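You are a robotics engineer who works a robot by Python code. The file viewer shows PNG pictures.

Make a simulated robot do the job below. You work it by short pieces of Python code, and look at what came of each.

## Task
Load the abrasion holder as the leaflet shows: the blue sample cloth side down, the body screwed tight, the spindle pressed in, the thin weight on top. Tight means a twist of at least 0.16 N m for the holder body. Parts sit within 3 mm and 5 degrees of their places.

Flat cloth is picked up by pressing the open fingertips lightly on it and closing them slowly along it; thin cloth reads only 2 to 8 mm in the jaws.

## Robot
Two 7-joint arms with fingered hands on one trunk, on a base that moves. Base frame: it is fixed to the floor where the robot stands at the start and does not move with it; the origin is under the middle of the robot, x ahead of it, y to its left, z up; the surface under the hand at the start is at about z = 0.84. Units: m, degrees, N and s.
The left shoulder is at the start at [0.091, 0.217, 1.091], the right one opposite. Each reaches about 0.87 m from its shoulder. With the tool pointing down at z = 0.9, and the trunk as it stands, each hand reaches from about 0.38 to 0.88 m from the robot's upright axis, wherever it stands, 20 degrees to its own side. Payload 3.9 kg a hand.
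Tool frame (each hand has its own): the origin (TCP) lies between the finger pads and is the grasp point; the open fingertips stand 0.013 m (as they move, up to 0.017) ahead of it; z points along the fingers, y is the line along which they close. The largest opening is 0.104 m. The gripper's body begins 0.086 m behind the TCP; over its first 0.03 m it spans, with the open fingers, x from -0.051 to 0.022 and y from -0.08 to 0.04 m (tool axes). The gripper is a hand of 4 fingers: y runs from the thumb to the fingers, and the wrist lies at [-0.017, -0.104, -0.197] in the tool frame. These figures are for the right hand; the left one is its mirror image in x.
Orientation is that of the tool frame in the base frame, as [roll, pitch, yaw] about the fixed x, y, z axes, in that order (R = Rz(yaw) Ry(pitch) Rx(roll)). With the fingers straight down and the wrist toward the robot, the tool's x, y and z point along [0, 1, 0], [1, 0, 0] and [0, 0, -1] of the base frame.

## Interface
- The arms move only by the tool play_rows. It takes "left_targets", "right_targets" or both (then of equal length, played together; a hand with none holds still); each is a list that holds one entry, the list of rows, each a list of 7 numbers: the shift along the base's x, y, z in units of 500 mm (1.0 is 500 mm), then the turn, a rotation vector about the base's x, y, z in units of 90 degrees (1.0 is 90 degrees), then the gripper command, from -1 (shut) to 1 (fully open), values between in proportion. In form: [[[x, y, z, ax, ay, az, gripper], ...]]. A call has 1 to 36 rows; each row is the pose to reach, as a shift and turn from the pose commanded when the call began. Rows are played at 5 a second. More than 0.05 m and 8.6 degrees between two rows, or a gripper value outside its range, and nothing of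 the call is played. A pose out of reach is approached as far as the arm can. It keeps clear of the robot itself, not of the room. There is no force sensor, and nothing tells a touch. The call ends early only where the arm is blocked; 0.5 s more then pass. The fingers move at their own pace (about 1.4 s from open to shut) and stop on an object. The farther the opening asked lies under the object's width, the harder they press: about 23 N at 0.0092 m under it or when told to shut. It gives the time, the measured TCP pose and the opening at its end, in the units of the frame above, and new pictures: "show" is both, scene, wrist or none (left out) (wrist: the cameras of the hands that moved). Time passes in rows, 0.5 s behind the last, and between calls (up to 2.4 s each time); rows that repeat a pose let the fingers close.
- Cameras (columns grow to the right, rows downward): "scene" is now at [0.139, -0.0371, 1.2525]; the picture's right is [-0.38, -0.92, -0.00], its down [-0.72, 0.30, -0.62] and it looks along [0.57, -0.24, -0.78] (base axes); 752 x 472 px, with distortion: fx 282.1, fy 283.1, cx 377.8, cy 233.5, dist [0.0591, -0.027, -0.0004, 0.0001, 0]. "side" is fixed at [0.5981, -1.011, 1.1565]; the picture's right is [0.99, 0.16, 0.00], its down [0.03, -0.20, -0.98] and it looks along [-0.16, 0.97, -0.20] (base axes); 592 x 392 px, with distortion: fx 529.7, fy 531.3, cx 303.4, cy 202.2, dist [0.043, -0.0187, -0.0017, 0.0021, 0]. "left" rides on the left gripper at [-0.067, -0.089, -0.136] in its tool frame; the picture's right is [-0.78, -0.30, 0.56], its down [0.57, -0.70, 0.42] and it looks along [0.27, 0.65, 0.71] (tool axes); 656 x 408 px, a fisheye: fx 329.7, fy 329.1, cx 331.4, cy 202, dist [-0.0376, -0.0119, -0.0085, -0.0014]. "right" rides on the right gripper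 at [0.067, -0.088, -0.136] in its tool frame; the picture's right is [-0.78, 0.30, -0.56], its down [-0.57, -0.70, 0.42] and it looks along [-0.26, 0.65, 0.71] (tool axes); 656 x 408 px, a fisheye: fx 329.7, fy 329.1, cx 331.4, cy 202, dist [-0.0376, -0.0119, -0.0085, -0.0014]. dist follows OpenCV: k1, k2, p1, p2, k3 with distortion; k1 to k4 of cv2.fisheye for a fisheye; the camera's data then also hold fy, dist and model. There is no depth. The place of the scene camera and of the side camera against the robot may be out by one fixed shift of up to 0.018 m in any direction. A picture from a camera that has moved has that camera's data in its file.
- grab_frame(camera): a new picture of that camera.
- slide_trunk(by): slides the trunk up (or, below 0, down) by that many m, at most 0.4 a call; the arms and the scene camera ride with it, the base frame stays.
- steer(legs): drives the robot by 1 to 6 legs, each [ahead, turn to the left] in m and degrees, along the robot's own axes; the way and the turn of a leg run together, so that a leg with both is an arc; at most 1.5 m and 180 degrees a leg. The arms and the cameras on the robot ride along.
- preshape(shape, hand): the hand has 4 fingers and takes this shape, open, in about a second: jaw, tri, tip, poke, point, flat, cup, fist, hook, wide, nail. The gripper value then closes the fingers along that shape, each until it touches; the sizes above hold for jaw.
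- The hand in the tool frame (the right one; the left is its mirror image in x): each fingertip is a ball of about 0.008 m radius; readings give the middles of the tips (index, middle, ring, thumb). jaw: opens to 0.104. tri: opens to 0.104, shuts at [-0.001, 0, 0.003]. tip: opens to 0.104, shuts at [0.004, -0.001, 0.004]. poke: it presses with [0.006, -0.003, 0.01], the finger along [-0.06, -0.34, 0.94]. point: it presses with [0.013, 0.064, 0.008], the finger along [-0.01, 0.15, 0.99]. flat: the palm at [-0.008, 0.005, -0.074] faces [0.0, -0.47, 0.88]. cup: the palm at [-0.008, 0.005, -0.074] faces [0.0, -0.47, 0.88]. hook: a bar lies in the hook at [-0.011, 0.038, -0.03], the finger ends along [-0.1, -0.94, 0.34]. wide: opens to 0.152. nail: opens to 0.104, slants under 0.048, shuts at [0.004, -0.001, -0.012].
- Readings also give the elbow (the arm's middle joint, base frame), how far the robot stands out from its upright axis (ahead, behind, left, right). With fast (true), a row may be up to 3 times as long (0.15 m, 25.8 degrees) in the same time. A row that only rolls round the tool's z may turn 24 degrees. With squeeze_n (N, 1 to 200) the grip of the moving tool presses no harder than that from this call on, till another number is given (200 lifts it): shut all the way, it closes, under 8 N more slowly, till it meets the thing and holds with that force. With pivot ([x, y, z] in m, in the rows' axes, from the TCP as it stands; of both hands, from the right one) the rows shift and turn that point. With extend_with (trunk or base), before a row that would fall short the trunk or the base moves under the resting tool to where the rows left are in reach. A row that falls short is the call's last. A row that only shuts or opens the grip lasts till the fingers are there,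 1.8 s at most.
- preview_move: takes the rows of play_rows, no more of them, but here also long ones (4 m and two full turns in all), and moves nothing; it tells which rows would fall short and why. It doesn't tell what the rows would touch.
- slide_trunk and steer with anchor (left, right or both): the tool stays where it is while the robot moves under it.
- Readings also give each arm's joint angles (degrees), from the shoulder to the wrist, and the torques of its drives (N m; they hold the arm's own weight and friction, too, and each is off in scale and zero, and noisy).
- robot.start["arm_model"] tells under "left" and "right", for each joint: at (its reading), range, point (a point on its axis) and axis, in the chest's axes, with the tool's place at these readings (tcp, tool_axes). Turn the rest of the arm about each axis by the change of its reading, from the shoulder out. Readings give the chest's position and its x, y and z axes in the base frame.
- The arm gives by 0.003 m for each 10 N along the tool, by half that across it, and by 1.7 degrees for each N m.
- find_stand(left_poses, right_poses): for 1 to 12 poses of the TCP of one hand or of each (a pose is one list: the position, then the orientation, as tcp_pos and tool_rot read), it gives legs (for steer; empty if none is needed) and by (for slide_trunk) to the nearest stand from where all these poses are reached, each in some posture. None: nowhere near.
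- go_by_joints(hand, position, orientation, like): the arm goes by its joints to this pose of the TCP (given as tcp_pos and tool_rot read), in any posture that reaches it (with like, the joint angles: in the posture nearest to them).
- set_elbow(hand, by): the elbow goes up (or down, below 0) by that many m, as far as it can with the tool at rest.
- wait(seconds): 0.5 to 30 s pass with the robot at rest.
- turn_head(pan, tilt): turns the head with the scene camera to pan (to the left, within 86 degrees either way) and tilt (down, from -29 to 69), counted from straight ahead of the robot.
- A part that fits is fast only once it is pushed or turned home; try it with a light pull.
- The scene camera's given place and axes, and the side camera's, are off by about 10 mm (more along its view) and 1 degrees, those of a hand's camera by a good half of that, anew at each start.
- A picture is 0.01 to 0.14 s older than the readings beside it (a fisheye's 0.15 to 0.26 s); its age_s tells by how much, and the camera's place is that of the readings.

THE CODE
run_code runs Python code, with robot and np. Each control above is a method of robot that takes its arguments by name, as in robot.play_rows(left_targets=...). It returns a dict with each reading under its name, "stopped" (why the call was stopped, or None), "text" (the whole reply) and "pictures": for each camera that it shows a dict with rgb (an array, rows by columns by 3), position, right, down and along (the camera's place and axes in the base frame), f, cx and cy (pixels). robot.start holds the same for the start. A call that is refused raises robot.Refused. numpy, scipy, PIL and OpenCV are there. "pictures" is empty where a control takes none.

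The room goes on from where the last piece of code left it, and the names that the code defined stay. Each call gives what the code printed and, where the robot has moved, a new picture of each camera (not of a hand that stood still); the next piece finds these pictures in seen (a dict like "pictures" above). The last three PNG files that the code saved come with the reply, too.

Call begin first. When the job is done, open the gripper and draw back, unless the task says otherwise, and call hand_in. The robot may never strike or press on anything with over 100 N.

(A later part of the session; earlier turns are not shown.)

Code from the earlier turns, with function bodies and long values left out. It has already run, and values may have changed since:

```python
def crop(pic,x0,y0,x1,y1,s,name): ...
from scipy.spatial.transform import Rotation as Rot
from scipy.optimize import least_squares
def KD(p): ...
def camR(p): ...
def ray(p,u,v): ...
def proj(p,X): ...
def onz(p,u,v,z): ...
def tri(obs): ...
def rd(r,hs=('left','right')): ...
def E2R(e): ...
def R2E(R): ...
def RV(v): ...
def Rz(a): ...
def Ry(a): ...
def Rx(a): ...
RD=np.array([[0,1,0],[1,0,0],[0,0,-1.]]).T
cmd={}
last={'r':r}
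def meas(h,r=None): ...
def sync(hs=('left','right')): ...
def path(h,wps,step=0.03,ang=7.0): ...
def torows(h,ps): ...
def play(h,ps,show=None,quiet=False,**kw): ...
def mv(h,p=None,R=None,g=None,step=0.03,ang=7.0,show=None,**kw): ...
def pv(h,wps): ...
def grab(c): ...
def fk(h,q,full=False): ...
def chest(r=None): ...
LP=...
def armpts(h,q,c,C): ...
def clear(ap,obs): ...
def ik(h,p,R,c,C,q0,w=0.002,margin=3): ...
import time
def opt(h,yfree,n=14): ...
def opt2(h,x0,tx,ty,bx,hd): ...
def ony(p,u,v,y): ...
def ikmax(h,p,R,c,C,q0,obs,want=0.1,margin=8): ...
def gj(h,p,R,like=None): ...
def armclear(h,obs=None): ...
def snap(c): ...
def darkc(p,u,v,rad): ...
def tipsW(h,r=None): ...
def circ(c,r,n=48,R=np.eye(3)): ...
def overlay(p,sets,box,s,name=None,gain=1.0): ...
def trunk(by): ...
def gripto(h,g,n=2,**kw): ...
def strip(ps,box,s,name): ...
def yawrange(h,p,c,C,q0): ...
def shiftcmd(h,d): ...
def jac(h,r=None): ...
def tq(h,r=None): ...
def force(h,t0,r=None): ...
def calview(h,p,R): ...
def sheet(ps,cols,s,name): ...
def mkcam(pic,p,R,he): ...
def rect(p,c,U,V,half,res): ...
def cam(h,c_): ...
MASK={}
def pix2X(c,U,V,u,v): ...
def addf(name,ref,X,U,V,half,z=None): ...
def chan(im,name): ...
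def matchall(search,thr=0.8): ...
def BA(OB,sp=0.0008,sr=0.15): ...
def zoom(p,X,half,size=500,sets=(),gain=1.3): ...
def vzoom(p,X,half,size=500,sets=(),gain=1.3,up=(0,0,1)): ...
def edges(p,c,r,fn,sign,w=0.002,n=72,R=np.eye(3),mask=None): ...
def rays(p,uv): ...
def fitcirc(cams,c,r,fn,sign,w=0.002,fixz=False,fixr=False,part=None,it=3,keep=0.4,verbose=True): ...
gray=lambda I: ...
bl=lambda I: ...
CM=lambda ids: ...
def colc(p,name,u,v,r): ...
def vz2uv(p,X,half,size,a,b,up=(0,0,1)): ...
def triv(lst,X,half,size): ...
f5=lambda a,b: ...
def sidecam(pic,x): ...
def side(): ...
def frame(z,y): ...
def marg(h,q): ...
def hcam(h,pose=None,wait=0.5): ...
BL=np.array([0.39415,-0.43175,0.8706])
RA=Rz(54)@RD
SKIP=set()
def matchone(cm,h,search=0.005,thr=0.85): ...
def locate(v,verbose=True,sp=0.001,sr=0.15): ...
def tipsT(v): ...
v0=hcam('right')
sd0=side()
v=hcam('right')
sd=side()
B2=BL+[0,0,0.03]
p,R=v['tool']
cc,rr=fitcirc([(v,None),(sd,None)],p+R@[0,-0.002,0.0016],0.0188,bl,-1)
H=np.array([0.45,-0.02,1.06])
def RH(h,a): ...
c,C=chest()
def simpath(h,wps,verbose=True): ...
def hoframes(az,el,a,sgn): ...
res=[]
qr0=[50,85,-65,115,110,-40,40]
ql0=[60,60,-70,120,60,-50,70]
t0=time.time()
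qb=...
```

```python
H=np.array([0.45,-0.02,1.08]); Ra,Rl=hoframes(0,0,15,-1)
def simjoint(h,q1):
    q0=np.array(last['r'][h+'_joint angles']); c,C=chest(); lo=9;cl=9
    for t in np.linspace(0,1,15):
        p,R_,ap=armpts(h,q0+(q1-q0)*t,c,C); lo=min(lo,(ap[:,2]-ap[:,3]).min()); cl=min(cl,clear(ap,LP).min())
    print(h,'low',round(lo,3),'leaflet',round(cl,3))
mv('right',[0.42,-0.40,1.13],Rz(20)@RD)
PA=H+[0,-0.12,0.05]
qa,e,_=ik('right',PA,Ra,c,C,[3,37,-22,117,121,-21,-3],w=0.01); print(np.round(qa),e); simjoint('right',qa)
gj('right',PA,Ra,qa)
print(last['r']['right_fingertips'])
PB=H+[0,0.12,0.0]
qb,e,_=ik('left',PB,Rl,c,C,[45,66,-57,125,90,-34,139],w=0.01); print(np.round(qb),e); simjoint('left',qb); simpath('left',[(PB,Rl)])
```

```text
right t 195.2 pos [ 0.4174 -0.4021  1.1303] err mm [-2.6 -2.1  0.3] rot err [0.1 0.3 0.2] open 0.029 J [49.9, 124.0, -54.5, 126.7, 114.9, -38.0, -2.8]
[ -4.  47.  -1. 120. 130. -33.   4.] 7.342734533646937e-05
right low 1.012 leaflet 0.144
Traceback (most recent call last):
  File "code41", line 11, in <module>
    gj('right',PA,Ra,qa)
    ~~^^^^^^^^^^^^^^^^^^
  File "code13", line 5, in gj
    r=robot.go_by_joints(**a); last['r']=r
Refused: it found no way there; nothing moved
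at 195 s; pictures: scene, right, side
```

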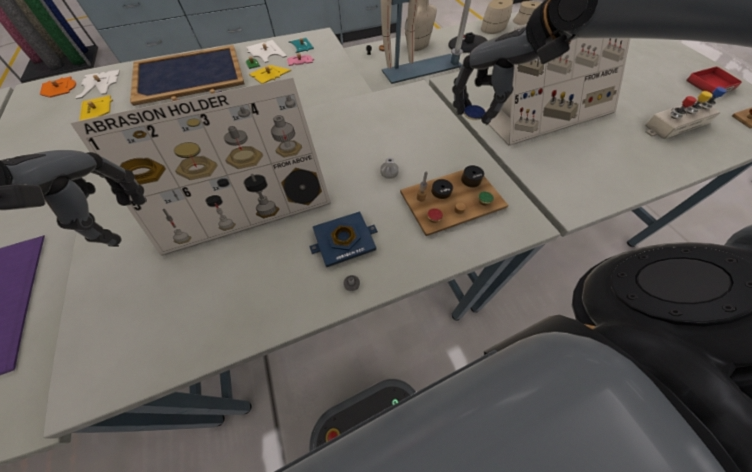

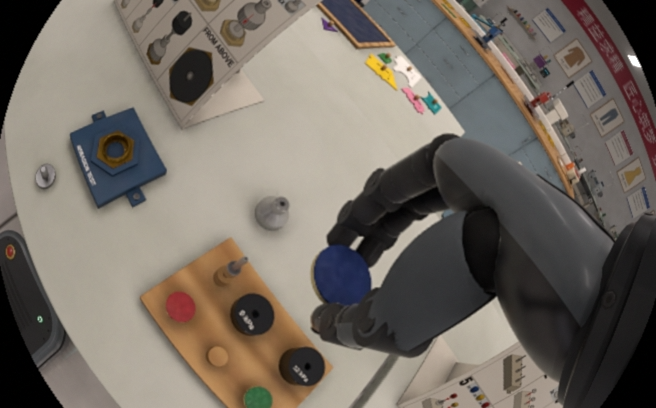

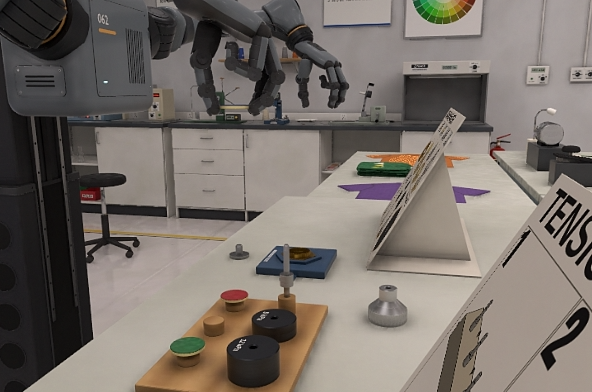

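```python
r=pv('right',[(PA,Ra)]); simpath('right',[(PA,Ra),(H,None)])
r=pv('left',[(H+[0,0.12,0],Rl)]); simpath('left',[(H+[0,0.12,0],Rl),(H,None)])
Ra2,Rl2=hoframes(0,0,-105,1)
r=pv('right',[(PA,Ra2)]); simpath('right',[(PA,Ra2),(H,None)])
r=pv('left',[(H+[0,0.12,0],Rl2)]); simpath('left',[(H+[0,0.12,0],Rl2),(H,None)])
```

```text
right hand would fall short: row 2, 3, 4 (row 2: joint 5 at its end (1 is at the shoulder); short by 0.007 m and 2.0 degrees; another posture of the arm reaches the last pose; with extend_with the robot looks for a place from which the rows are in reach)
right fingertips at the last pose, as now bent (base frame): [[0.467, -0.135, 1.144], [0.472, -0.137, 1.125], [0.453, -0.202, 1.1], [0.423, -0.137, 1.123]]
right [  90.   60. -129.  122.  102.   64.   57.] min margin 1 end 18 err 0.0644 leaflet 0.129 low z 0.987 elb [ 0.25 -0.39  1.32]
every row is in reach
left fingertips at the last pose, as now bent (base frame): [[0.468, 0.096, 1.05], [0.448, 0.096, 1.044], [0.419, 0.154, 1.079], [0.44, 0.097, 1.114]]
left [ 65.  72. -76. 126. 101. -24. 138.] min margin 5 end 18 err 0.0 leaflet 0.15 low z 0.984 elb [0.21 0.45 1.28]
every row is in reach
right fingertips at the last pose, as now bent (base frame): [[0.453, -0.135, 1.108], [0.433, -0.137, 1.113], [0.422, -0.202, 1.143], [0.456, -0.137, 1.156]]
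right [ 61.  68. -63. 111. 133. -54. 133.] min margin 19 end 31 err 0.0 leaflet 0.127 low z 0.99 elb [ 0.2  -0.45  1.26]
every row is in reach
left fingertips at the last pose, as now bent (base frame): [[0.485, 0.096, 1.081], [0.479, 0.096, 1.06], [0.435, 0.154, 1.053], [0.416, 0.097, 1.089]]
left [ 51.  70. -69. 126. 152.  15.  24.] min margin 4 end 12 err 0.0 leaflet 0.122 low z 1.018 elb [0.19 0.46 1.23]
at 195 s; pictures: scene, side
```

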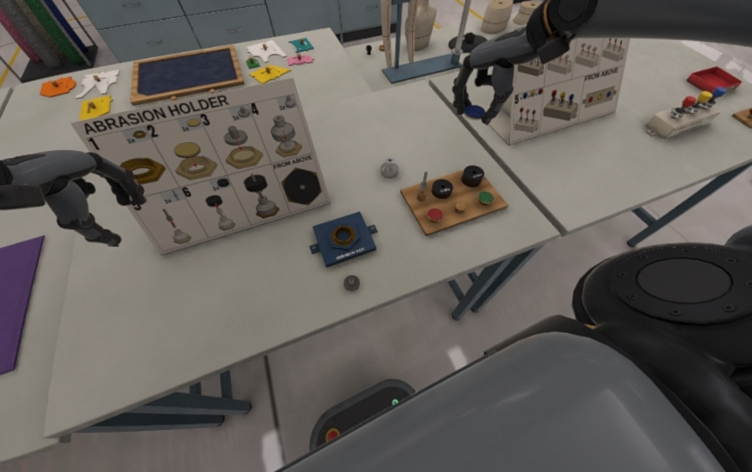

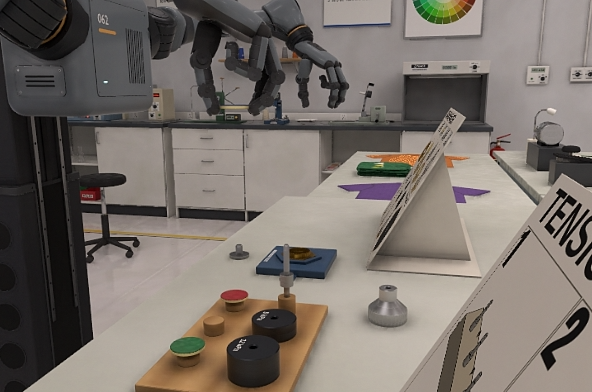

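```python
Ra,Rl=Ra2,Rl2
mv('right',PA,Ra,step=0.025,ang=6); print(last['r']['right_fingertips'])
mv('right',H,Ra,step=0.025)
r=robot.set_elbow(hand='left',by=-0.12); last['r']=r; rd(r,['left'])
simpath('left',[(H+[0,0.12,0],Rl),(H,None)])
mv('left',H+[0,0.12,0],Rl,step=0.025,ang=6)
r=robot.turn_head(pan=0,tilt=45); last['r']=r
```

```text
right t 200.5 pos [ 0.4501 -0.1409  1.1305] err mm [ 0.1 -0.9  0.5] rot err [ 0.3  0.1 -0.3] open 0.0288 J [52.8, 82.2, -49.1, 107.2, 143.5, -69.9, 123.7]
[[0.0085, 0.0209, 0.0051], [-0.0113, 0.0213, 0.0038], [-0.0297, -0.005, -0.0626], [0.0003, -0.0269, 0.0031]]
right t 202.3 pos [ 0.4483 -0.0222  1.0805] err mm [-1.7 -2.2  0.5] rot err [ 0.3 -0.  -0.2] open 0.0288 J [55.8, 67.2, -57.2, 111.3, 129.2, -55.6, 134.7]
t 203.9 stopped None
left [0.4395, 0.1816, 1.1198] [-179.9, 0.1, 69.8] open 0.0521 J [29.5, 78.2, -23.3, 139.7, 62.7, -73.0, 45.7] elb [0.1215, 0.4935, 1.234]
left [  1.  25. -26. 127.  50. -36.  79.] min margin 6 end 17 err 0.0 leaflet 0.122 low z 0.946 elb [0.04 0.34 1.  ]
left t 207.6 pos [0.4508 0.101  1.0794] err mm [ 0.8  1.  -0.6] rot err [-0.4  0.1 -0.1] open 0.0521 J [-5.5, 45.0, -9.8, 127.6, 88.2, -32.2, 60.2]
at 209 s; pictures: scene, right, left, side
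```

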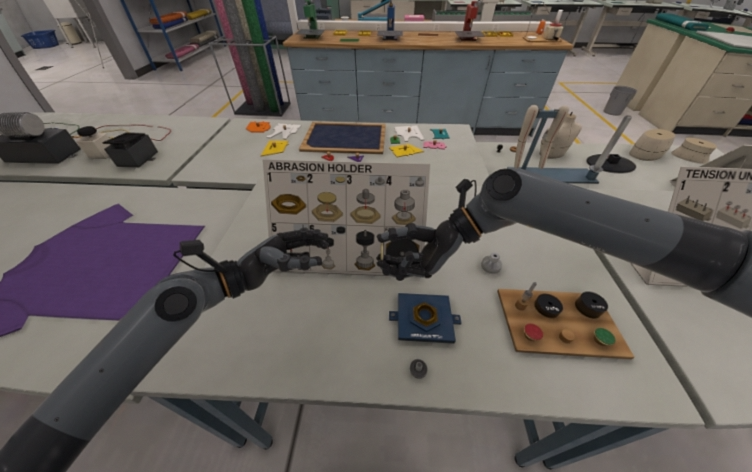

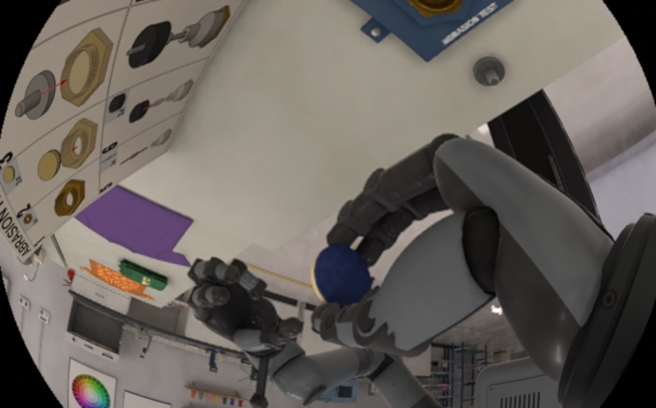

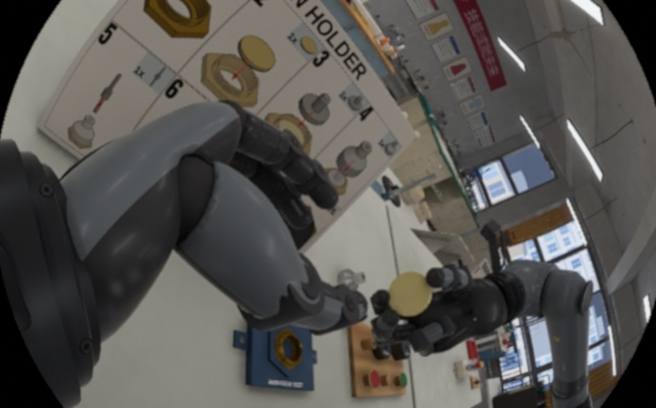

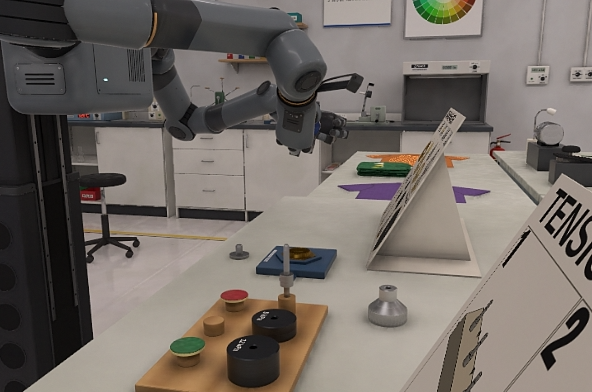

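```python
yel=lambda I:(np.minimum(I[...,0],I[...,1])-I[...,2])
def fitdisc(items,c,Rn,r,w=0.002,it=4,fixr=True,prior=None,verbose=True):
    # items: (cam,mask,fn,sign,dz,part); circle lies dz along Rn[:,2] from c
    c=np.array(c,float); Rn0=Rn.copy()
    for k in range(it):
        O=[];D=[];Z=[]
        for p,m,fn,sign,dz,part in items:
            e=edges(p,c+Rn[:,2]*dz,r,fn,sign,w,R=Rn,mask=m)
            if part is not None and len(e):
                dd=Rn.T@(np.array(p['position'])-c); cs=np.cos(e[:,3]-np.arctan2(dd[1],dd[0])); e=e[(cs>=part[0])&(cs<=part[1])]
            if len(e)<4: continue
            e=e[e[:,2]>0.4*np.percentile(e[:,2],80)]; D.append(rays(p,e[:,:2])); O.append(np.tile(p['position'],(len(e),1))); Z.append(np.full(len(e),dz))
        O=np.vstack(O);D=np.vstack(D);Z=np.concatenate(Z)
        def f(x):
            R_=Rn@Rot.from_rotvec([x[3],x[4],0]).as_matrix(); o=(O-x[:3])@R_; d=D@R_; Q=o+d*((Z-o[:,2])/d[:,2])[:,None]
            e=(np.hypot(Q[:,0],Q[:,1])-(r if fixr else x[5]))*1000
            return e if prior is None else np.r_[e,(R_[:,2]-Rn0[:,2])/np.radians(prior)*0.5]
        s=least_squares(f,np.r_[c,0,0,r],loss='cauchy',f_scale=0.25,x_scale=[.001]*3+[.05,.05,.001]); c=s.x[:3]; Rn=Rn@Rot.from_rotvec([s.x[3],s.x[4],0]).as_matrix(); r=r if fixr else s.x[5]
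    if verbose: print('c',(c*1000).round(2),'n',Rn[:,2].round(3),'dia',round(r*2000,2),'N',len(O),'med',np.median(np.abs(s.fun)).round(2))
    return c,Rn,r
vl1=locate(hcam('left'))
mv('left',H+[0,0.035,0],Rl,step=0.02)
vl2=locate(hcam('left')); vr=locate(hcam('right',wait=0))
p,R=vr['tool']; dc=p+R@[0,-0.002,0.0033]
def ydisc(vl,m=None): return [(vl,m,yel,-1,0.0018,(-1,-0.1)),(vl,m,yel,-1,-0.0012,(0.1,1))]
dc1,Rn,rr=fitdisc([(vr,None,bl,-1,-0.0018,None)]+ydisc(vl1)+ydisc(vl2),dc,R,0.0189,w=0.003,fixr=False)
print('in right',R.T@(dc1-p),R.T@Rn[:,2]); pl,Rl_=vl2['tool']; print('in left',Rl_.T@(dc1-pl),Rl_.T@Rn[:,2])
ss=[circ(dc1+Rn[:,2]*0.0018,rr,R=Rn),circ(dc1-Rn[:,2]*0.0018,rr,R=Rn)]
sheet([vzoom(x,dc1,0.045,560,sets=ss) for x in (vr,vl1,vl2)],3,1,'a.png')
```

```text
locate left ['txt', 'scL', 'p3i'] d mm [ 0.1  0.  -0.2] +- [0.6 0.5 0.5] rot [-0.08  0.12 -0.03] res 0.31 read [ 1.   1.2 -0.4]
left t 210.8 pos [0.4486 0.016  1.0804] err mm [-1.4  1.   0.4] rot err [-0.3  0.1 -0.4] open 0.0521 J [-0.3, 34.9, -23.3, 128.5, 59.7, -30.9, 77.4]
locate left ['txt', 'scL', 'green', 'p3i'] d mm [-0.4  1.5 -0. ] +- [0.6 0.3 0.4] rot [-0.14  0.3  -0.24] res 0.23 read [-1.5  1.3  0.4]
locate right ['p3n', 'fin'] d mm [-0.4 -0.5 -0.8] +- [0.5 0.7 0.7] rot [ 0.02  0.16 -0.06] res 0.12 read [-1.6 -1.6  0. ]
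c [ 448.26  -17.38 1082.07] n [-0.014  1.    -0.014] dia 37.52 N 181 med 0.49
in right [-0.0021 -0.0024  0.0031] [-0.0106  0.018   0.9998]
in left [-0.0016 -0.0017  0.0339] [ 0.016  -0.0145 -0.9998]
at 211 s; pictures: scene, left, side, a.png
```

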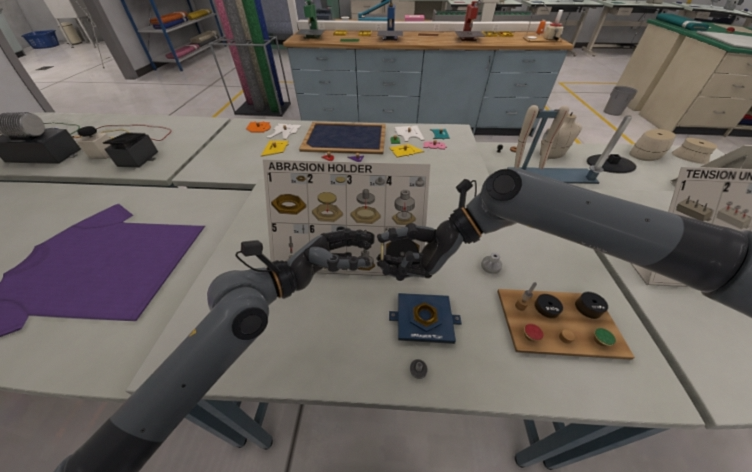

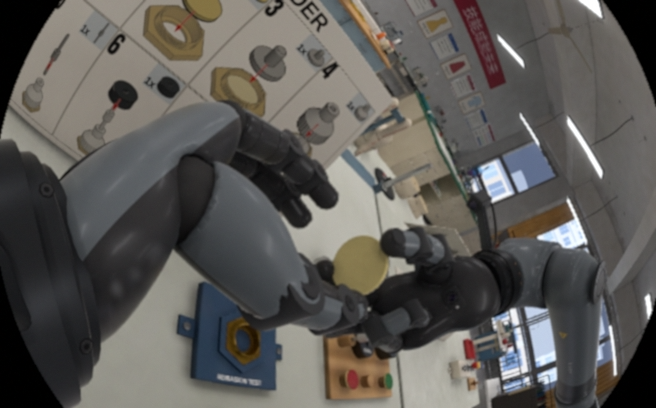

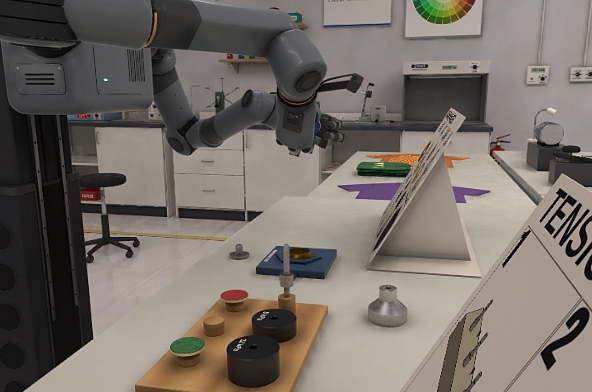

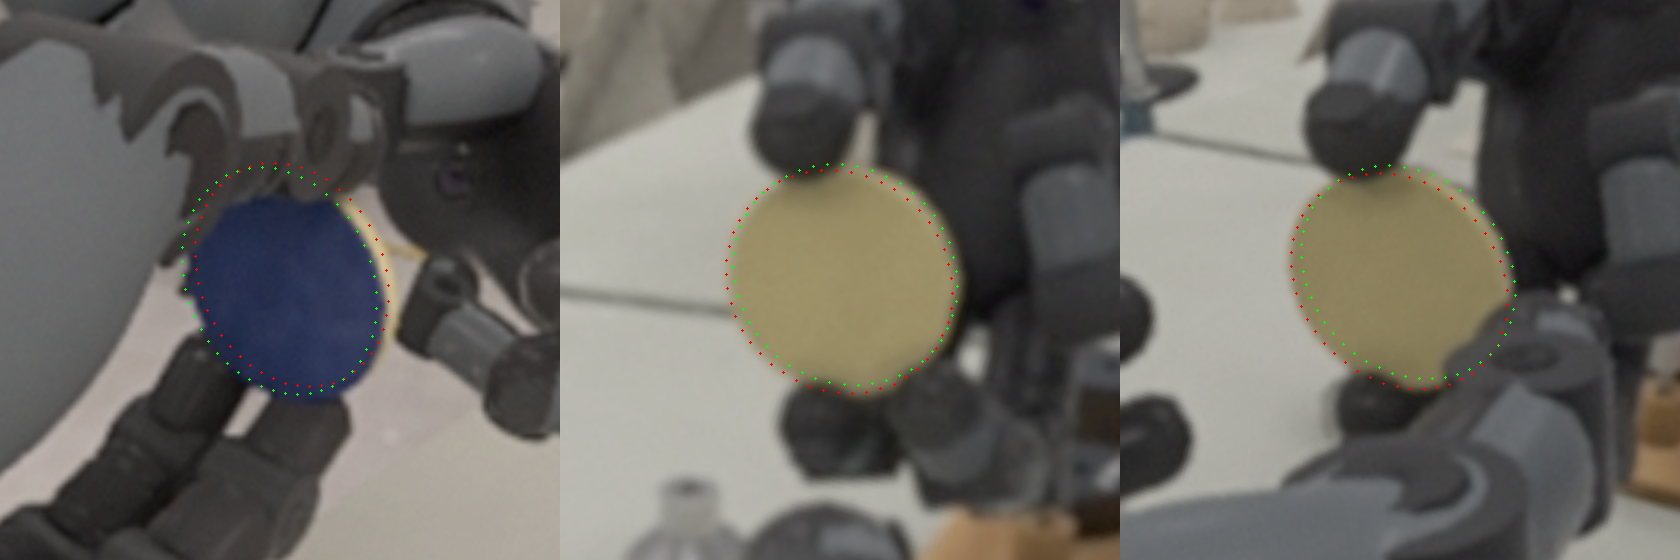

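```python
Rl=RH('left',-5)
mv('left',H+[0,0.02,0],Rl,step=0.01,ang=4)
def disc_in_left(guess_z):
    vl=hcam('left'); vr=hcam('right',wait=0); vl=locate(vl); vr=locate(vr)
    p,R=vr['tool']; cR=p+R@[-0.0008,-0.0015,0.0033]
    o,_,_=fitdisc(ydisc(vl),cR,R,0.0188,w=0.003,prior=1.0)
    pl,Rl_=vl['tool']; print('by right pose',Rl_.T@(cR-pl),'by left cam',Rl_.T@(o-pl)); return vl,vr,cR,o
vl,vr,cR,o=disc_in_left(0.02)
print(last['r']['left_fingertips'])
tl=tipsT(vl); tr=tipsT(vr)
sheet([vzoom(x,cR,0.06,700,sets=[tl,tr]) for x in (vr,vl)],2,1,'a.png')
```

```text
left t 212.3 pos [0.45   0.0014 1.0783] err mm [ 0.   1.4 -1.7] rot err [ 0.2 -0.1 -0.3] open 0.0521 J [0.9, 34.9, -26.9, 126.3, 61.3, -22.3, 66.4]
locate left ['scL'] d mm [-0.4  2.  -1. ] +- [0.6 1.1 1.2] rot [ 0.15  0.04 -0.01] res 0.07 read [-0.1  1.6 -1.8]
locate right ['p3n', 'fin'] d mm [-0.4 -0.5 -0.8] +- [0.5 0.7 0.7] rot [ 0.02  0.16 -0.06] res 0.11 read [-1.6 -1.4  0. ]
c [ 449.38  -19.45 1081.23] n [ 0.008  1.    -0.001] dia 37.6 N 68 med 0.18
by right pose [-0.0019 -0.0005  0.0192] by left cam [-0.0023 -0.0004  0.0215]
[[-0.0095, 0.0342, 0.004], [0.0111, 0.0337, 0.004], [0.0301, -0.0062, -0.0536], [-0.0002, -0.0351, 0.0032]]
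at 213 s; pictures: scene, left, side, a.png
```

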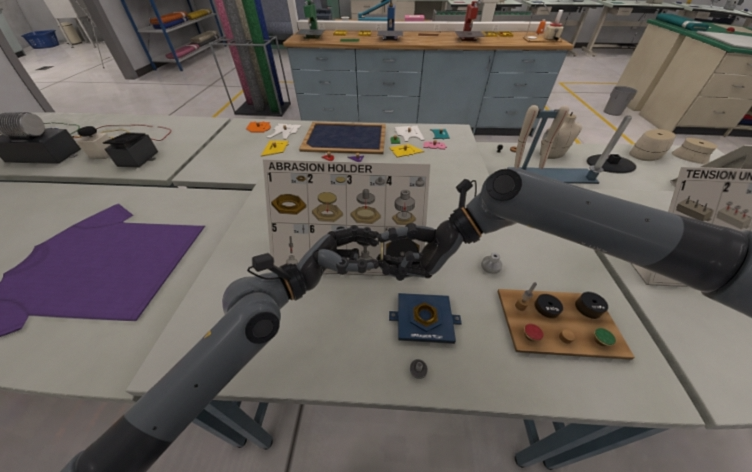

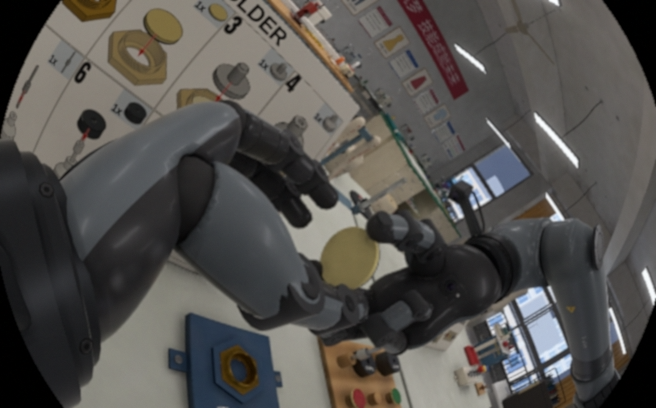

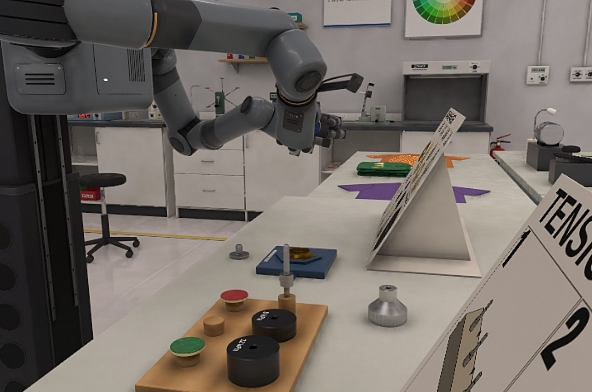

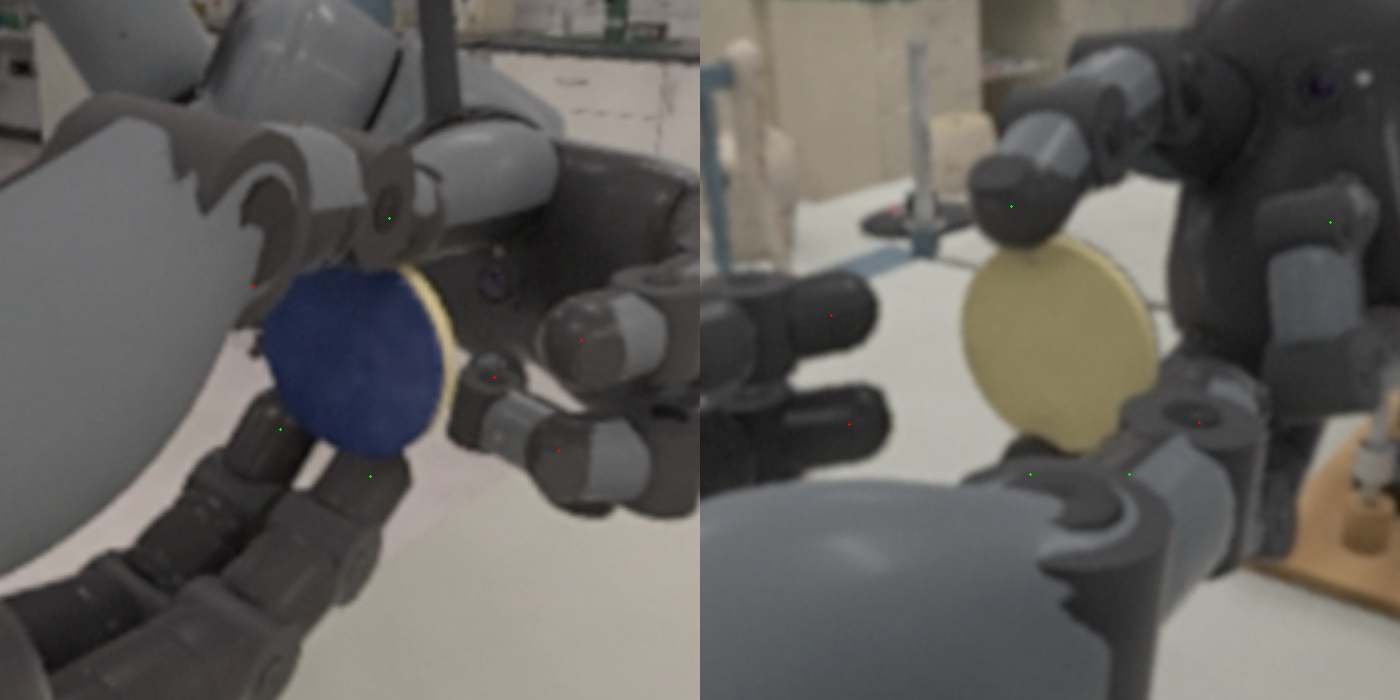

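```python
mv('left',cmd['left'][0]+Rl@[-0.0025,0.001,0.016],Rl,step=0.004)
vl,vr,cR,o=disc_in_left(0.005)
tl=tipsT(vl); tr=tipsT(vr)
hd=snap('scene')
sheet([vzoom(x,cR,0.05,600,sets=[tl,tr]) for x in (vr,vl)]+[vzoom(hd,cR,0.07,600,gain=1.8)],3,1,'a.png')
```

```text
left t 214.1 pos [ 0.4509 -0.0165  1.0813] err mm [-0.3 -0.5 -1.1] rot err [ 0.2  0.1 -0.4] open 0.0521 J [1.5, 31.1, -27.9, 125.6, 56.5, -24.1, 68.5]
locate left ['scL'] d mm [-0.2  2.7 -0.9] +- [0.6 1.1 1.2] rot [ 0.16  0.01 -0.  ] res 0.07 read [-0.1 -0.2 -1. ]
locate right ['scL', 'p3n', 'fin'] d mm [-0.6 -1.1 -0.2] +- [0.5 0.5 0.3] rot [-0.02  0.17 -0.01] res 0.21 read [-1.6 -1.5  0. ]
c [ 455.07  -28.56 1077.26] n [-0.122  0.992  0.031] dia 37.6 N 60 med 0.21
by right pose [ 0.0002 -0.0021  0.0044] by left cam [0.0039 0.0044 0.0152]
at 215 s; pictures: scene, left, side, a.png
```

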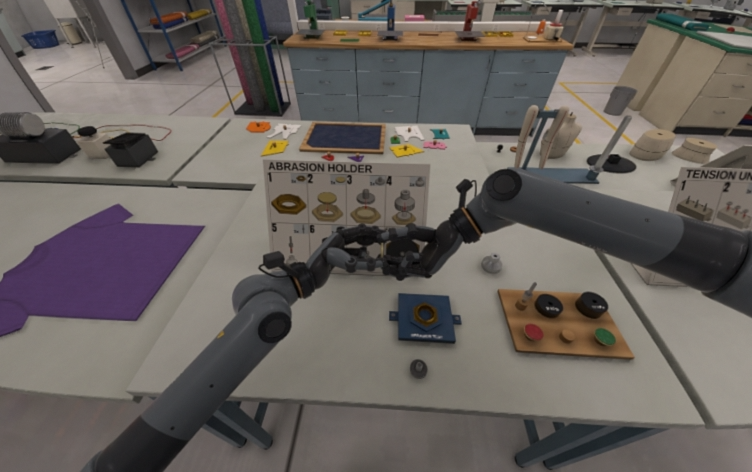

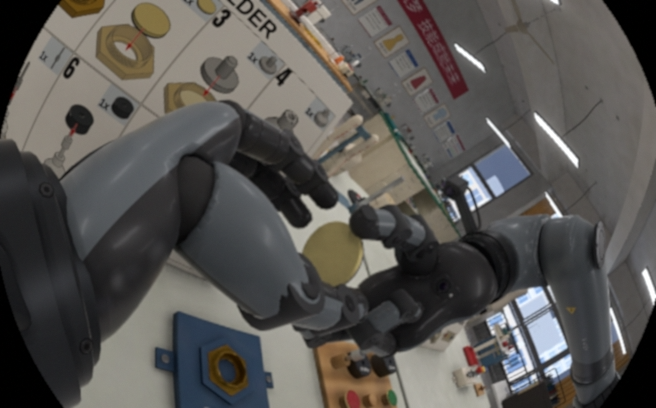

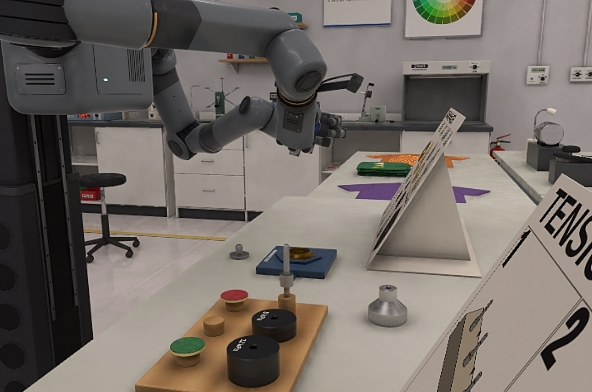

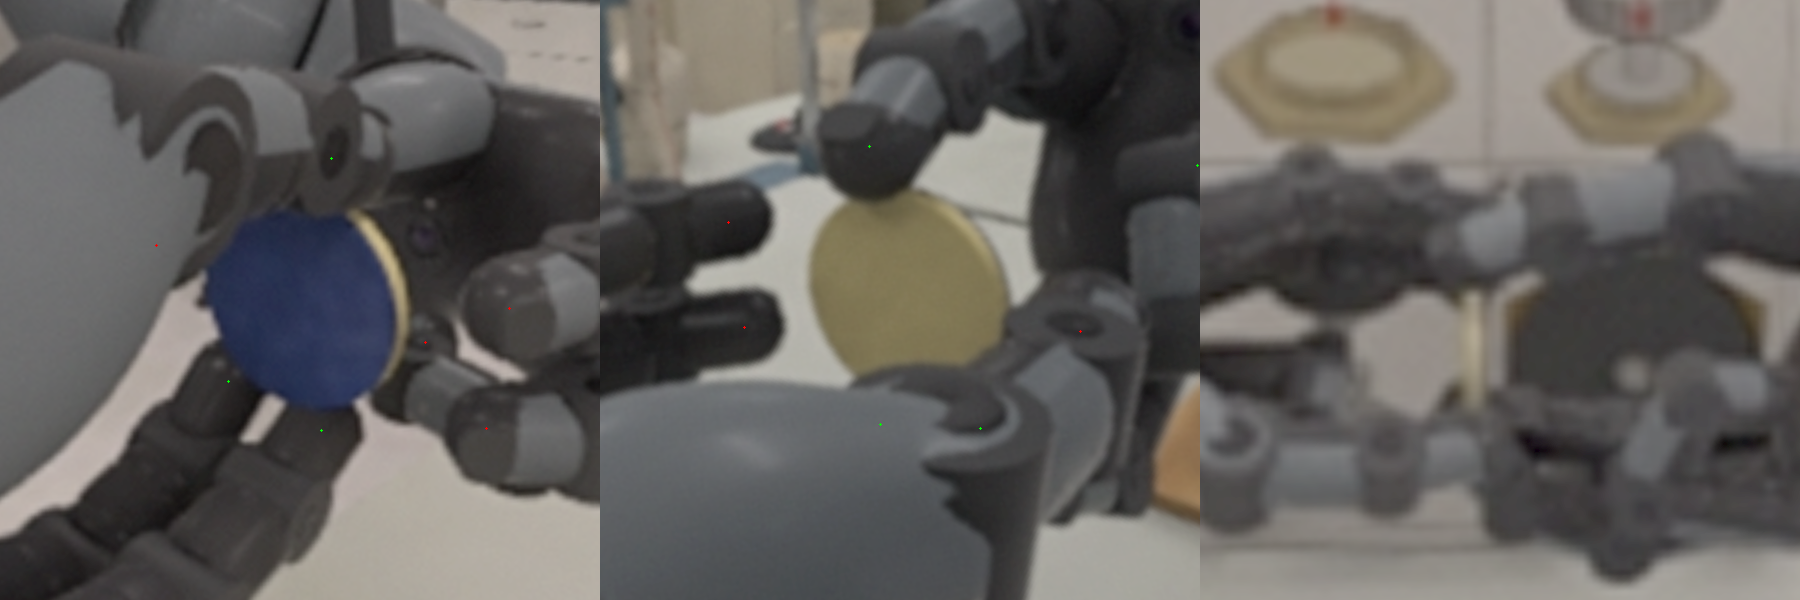

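```python
gripto('left',-1,n=6,squeeze_n=5)
vl=hcam('left'); vr=hcam('right',wait=0); print(last['r']['left_fingertips'],last['r']['right_fingertips'])
hd=snap('scene')
sheet([vzoom(x,cR,0.05,600) for x in (vr,vl)]+[vzoom(hd,cR,0.07,600,gain=1.8)],3,1,'a.png')
```

```text
left grip -1 t 216.8 open 0.0276 tips [[-0.0086, 0.0202, 0.0051], [0.0109, 0.0188, 0.0044], [0.0301, -0.0059, -0.0619], [0.0001, -0.0288, 0.003]]
[[-0.0086, 0.0202, 0.0051], [0.0109, 0.0188, 0.0044], [0.0301, -0.0059, -0.0619], [0.0001, -0.0288, 0.003]] [[0.0085, 0.0209, 0.0051], [-0.0113, 0.0213, 0.0038], [-0.0297, -0.005, -0.0626], [-0.0011, -0.0275, 0.0024]]
at 217 s; pictures: scene, left, side, a.png
```

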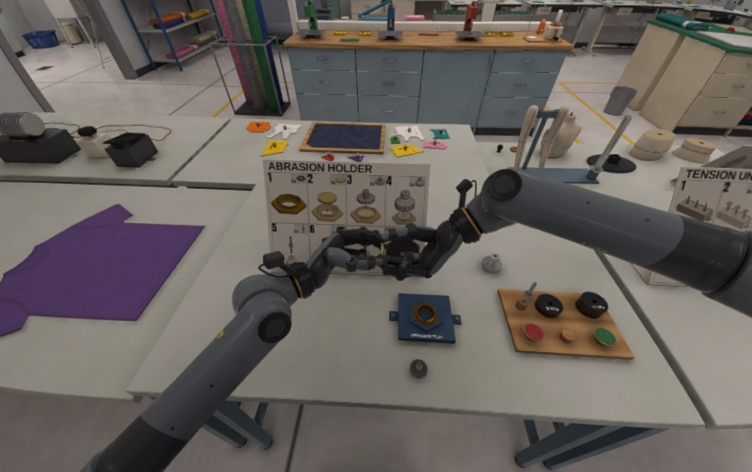

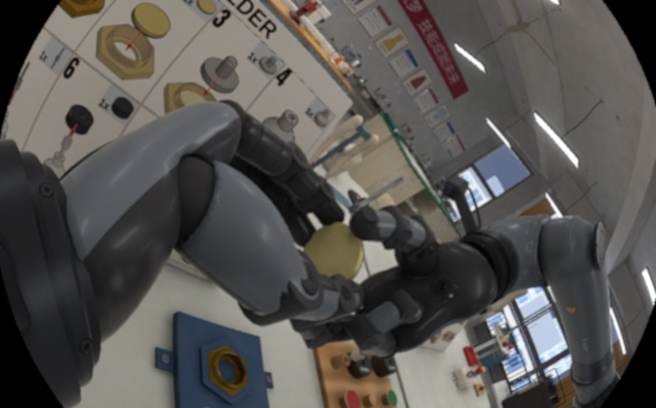

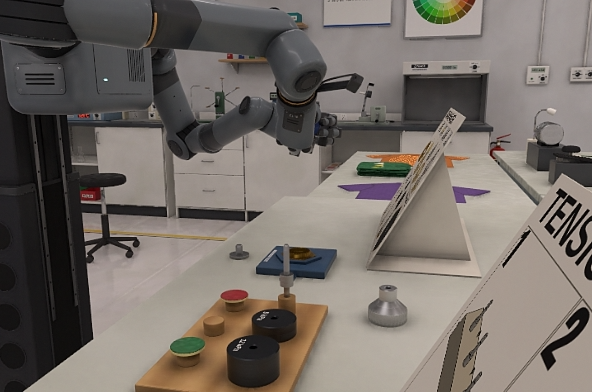

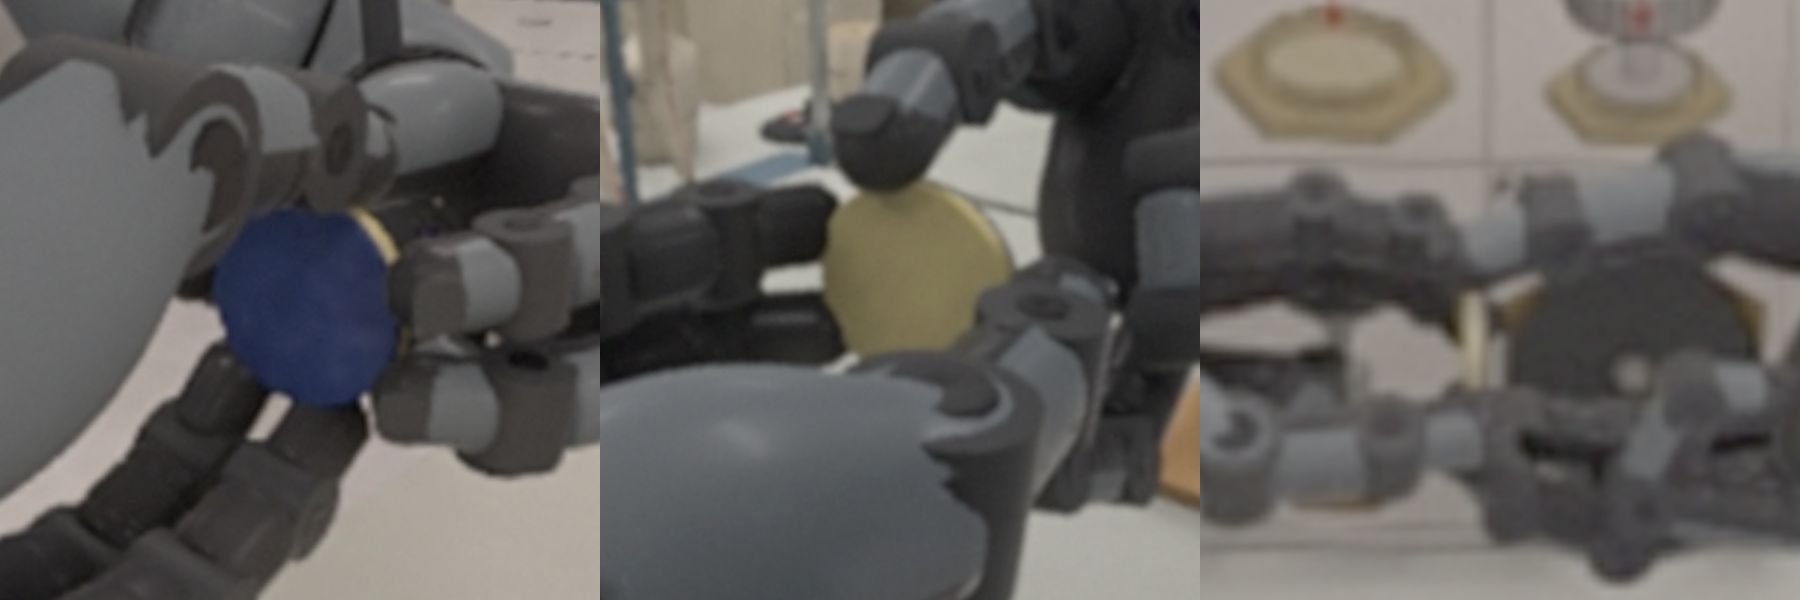

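```python
gripto('right',-0.05,n=2)
mv('right',H+[0,-0.04,0],Ra,step=0.01)
vl=locate(hcam('left')); vr=locate(hcam('right',wait=0)); print(last['r']['left_fingertips'])
pl,Rl_=vl['tool']
dc,Rn,rr=fitdisc([(vr,MASK['right'],bl,-1,0.0018,None)],pl+Rl_@[0.001,-0.0035,0.005],Rl_,0.0188,w=0.003); print(Rl_.T@(dc-pl),Rl_.T@Rn[:,2])
sheet([vzoom(x,dc,0.05,600,sets=[circ(dc+Rn[:,2]*0.0018,rr,R=Rn),circ(dc-Rn[:,2]*0.0018,rr,R=Rn)]) for x in (vr,vl)]+[vzoom(snap('scene'),cR,0.07,600,gain=1.8)],3,1,'a.png')
```

```text
right grip -0.05 t 218.9 open 0.0495 tips [[0.01, 0.0317, 0.0028], [-0.0106, 0.0322, 0.0041], [-0.0303, -0.0069, -0.0545], [0.0005, -0.0336, 0.0027]]
right t 220.1 pos [ 0.4491 -0.0604  1.08  ] err mm [-0.9 -0.4  0. ] rot err [ 0.3  0.1 -0.3] open 0.0495 J [52.8, 71.3, -54.4, 110.3, 132.6, -59.3, 130.0]
locate left ['scL'] d mm [-0.4  2.8 -1. ] +- [0.6 1.1 1.2] rot [ 0.16  0.04 -0.01] res 0.07 read [-0.2 -0.2 -1. ]
locate right ['frm', 'p3n', 'p3i', 'fin', 'fin2'] d mm [-0.3 -0.1 -0.4] +- [0.4 0.5 0.5] rot [ 0.18  0.19 -0.15] res 0.17 read [-0.9  0.  -0.2]
[[-0.0078, 0.0186, 0.0053], [0.0109, 0.0188, 0.0044], [0.0301, -0.0059, -0.0619], [0.0001, -0.0288, 0.003]]
c [ 447.81  -17.25 1081.37] n [ 0.004 -0.995 -0.101] dia 37.6 N 60 med 0.15
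[ 0.0003 -0.003   0.004 ] [0.0976 0.0127 0.9951]
at 221 s; pictures: scene, right, side, a.png
```

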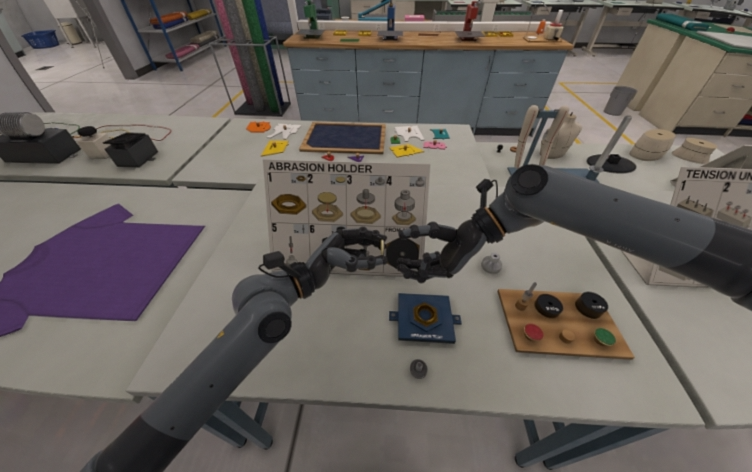

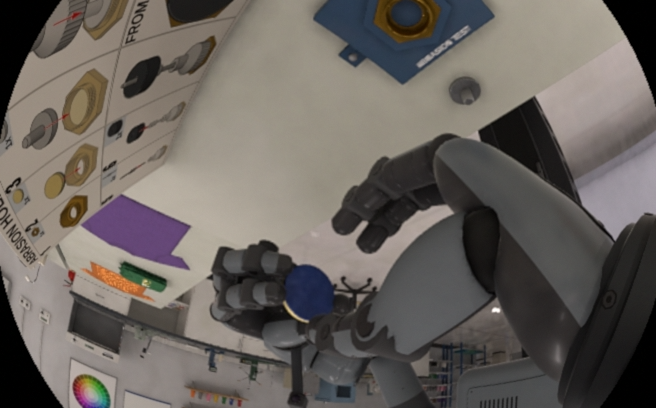

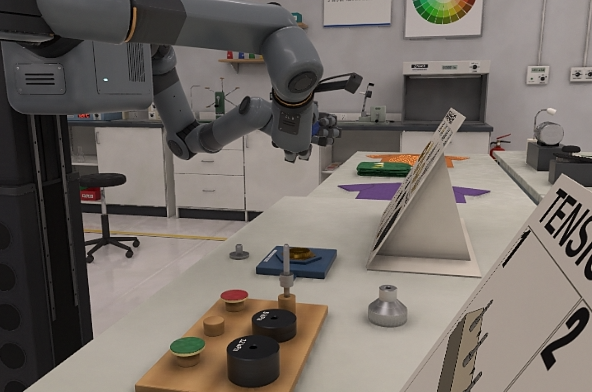

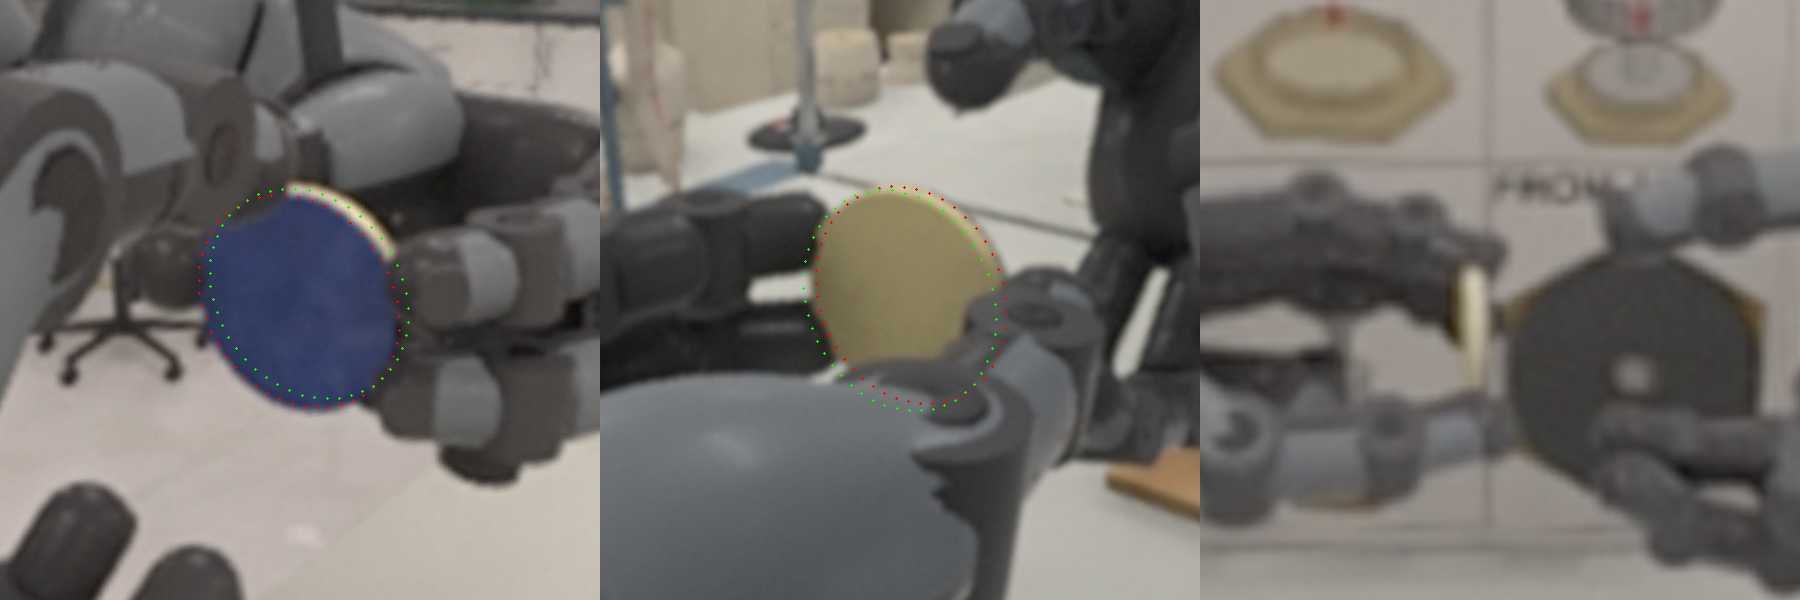

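```python
mv('right',[0.45,-0.25,1.10],Ra,step=0.03)
RO=Rz(55)@RD
simpath('right',[([0.47,-0.30,1.08],Rz(0)@RD),([0.49,-0.26,1.0],RO),([0.49,-0.25,0.90],RO)])
mv('right',[0.47,-0.30,1.08],Rz(0)@RD)
RLn=Rz(-35)@RD
simpath('left',[([0.44,-0.06,1.04],RLn),([0.4426,-0.125,0.97],RLn),([0.4426,-0.125,0.88],RLn)])
pv('left',[([0.44,-0.06,1.04],RLn),([0.4426,-0.125,0.97],RLn),([0.4426,-0.125,0.88],RLn)])
mv('left',[0.44,-0.06,1.04],RLn,step=0.02,ang=5); print(last['r']['left_fingertips'],last['r']['left_elbow'])
mv('left',[0.4426,-0.125,0.97],RLn,step=0.02); print(last['r']['left_elbow'])
r=robot.turn_head(pan=-15,tilt=58); last['r']=r
```

```text
right t 222.5 pos [ 0.4501 -0.2511  1.1007] err mm [ 0.1 -1.1  0.7] rot err [0.3 0.  0. ] open 0.0495 J [44.6, 85.2, -47.0, 94.1, 145.8, -81.1, 108.8]
right [ 39.  74. -58. 106.  91. -38. -25.] min margin 11 end 38 err 0.0 leaflet 0.061 low z 0.885 elb [ 0.14 -0.48  1.22]
right t 226.6 pos [ 0.4696 -0.3013  1.0796] err mm [-0.4 -1.3 -0.4] rot err [-0.2  0.2  0.3] open 0.0495 J [40.9, 99.3, -49.6, 132.3, 59.2, -52.3, 60.1]
left [ 46.  22. -74.  98.  20. -63.  55.] min margin 17 end 45 err 0.0 leaflet 0.046 low z 0.865 elb [0.24 0.28 1.09]
every row is in reach
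left fingertips at the last pose, as now bent (base frame): [[0.453, -0.142, 0.875], [0.464, -0.127, 0.876], [0.455, -0.097, 0.942], [0.418, -0.108, 0.877]]
left t 231.0 pos [ 0.4411 -0.0622  1.0397] err mm [ 1.1 -2.2 -0.3] rot err [ 0.3  0.2 -0.1] open 0.0281 J [50.8, 35.7, -58.8, 120.6, 36.2, -79.2, 50.0]
[[-0.0086, 0.019, 0.0037], [0.0109, 0.0188, 0.0044], [0.0301, -0.0053, -0.063], [0.0001, -0.0288, 0.003]] [0.2588, 0.334, 1.1446]
left t 232.5 pos [ 0.4426 -0.1255  0.9715] err mm [ 0.  -0.5  1.5] rot err [0.1 0.3 0.1] open 0.0282 J [52.0, 24.7, -67.8, 107.2, 28.2, -73.2, 54.0]
[0.2662, 0.2773, 1.1171]
at 234 s; pictures: scene, right, left, side
```

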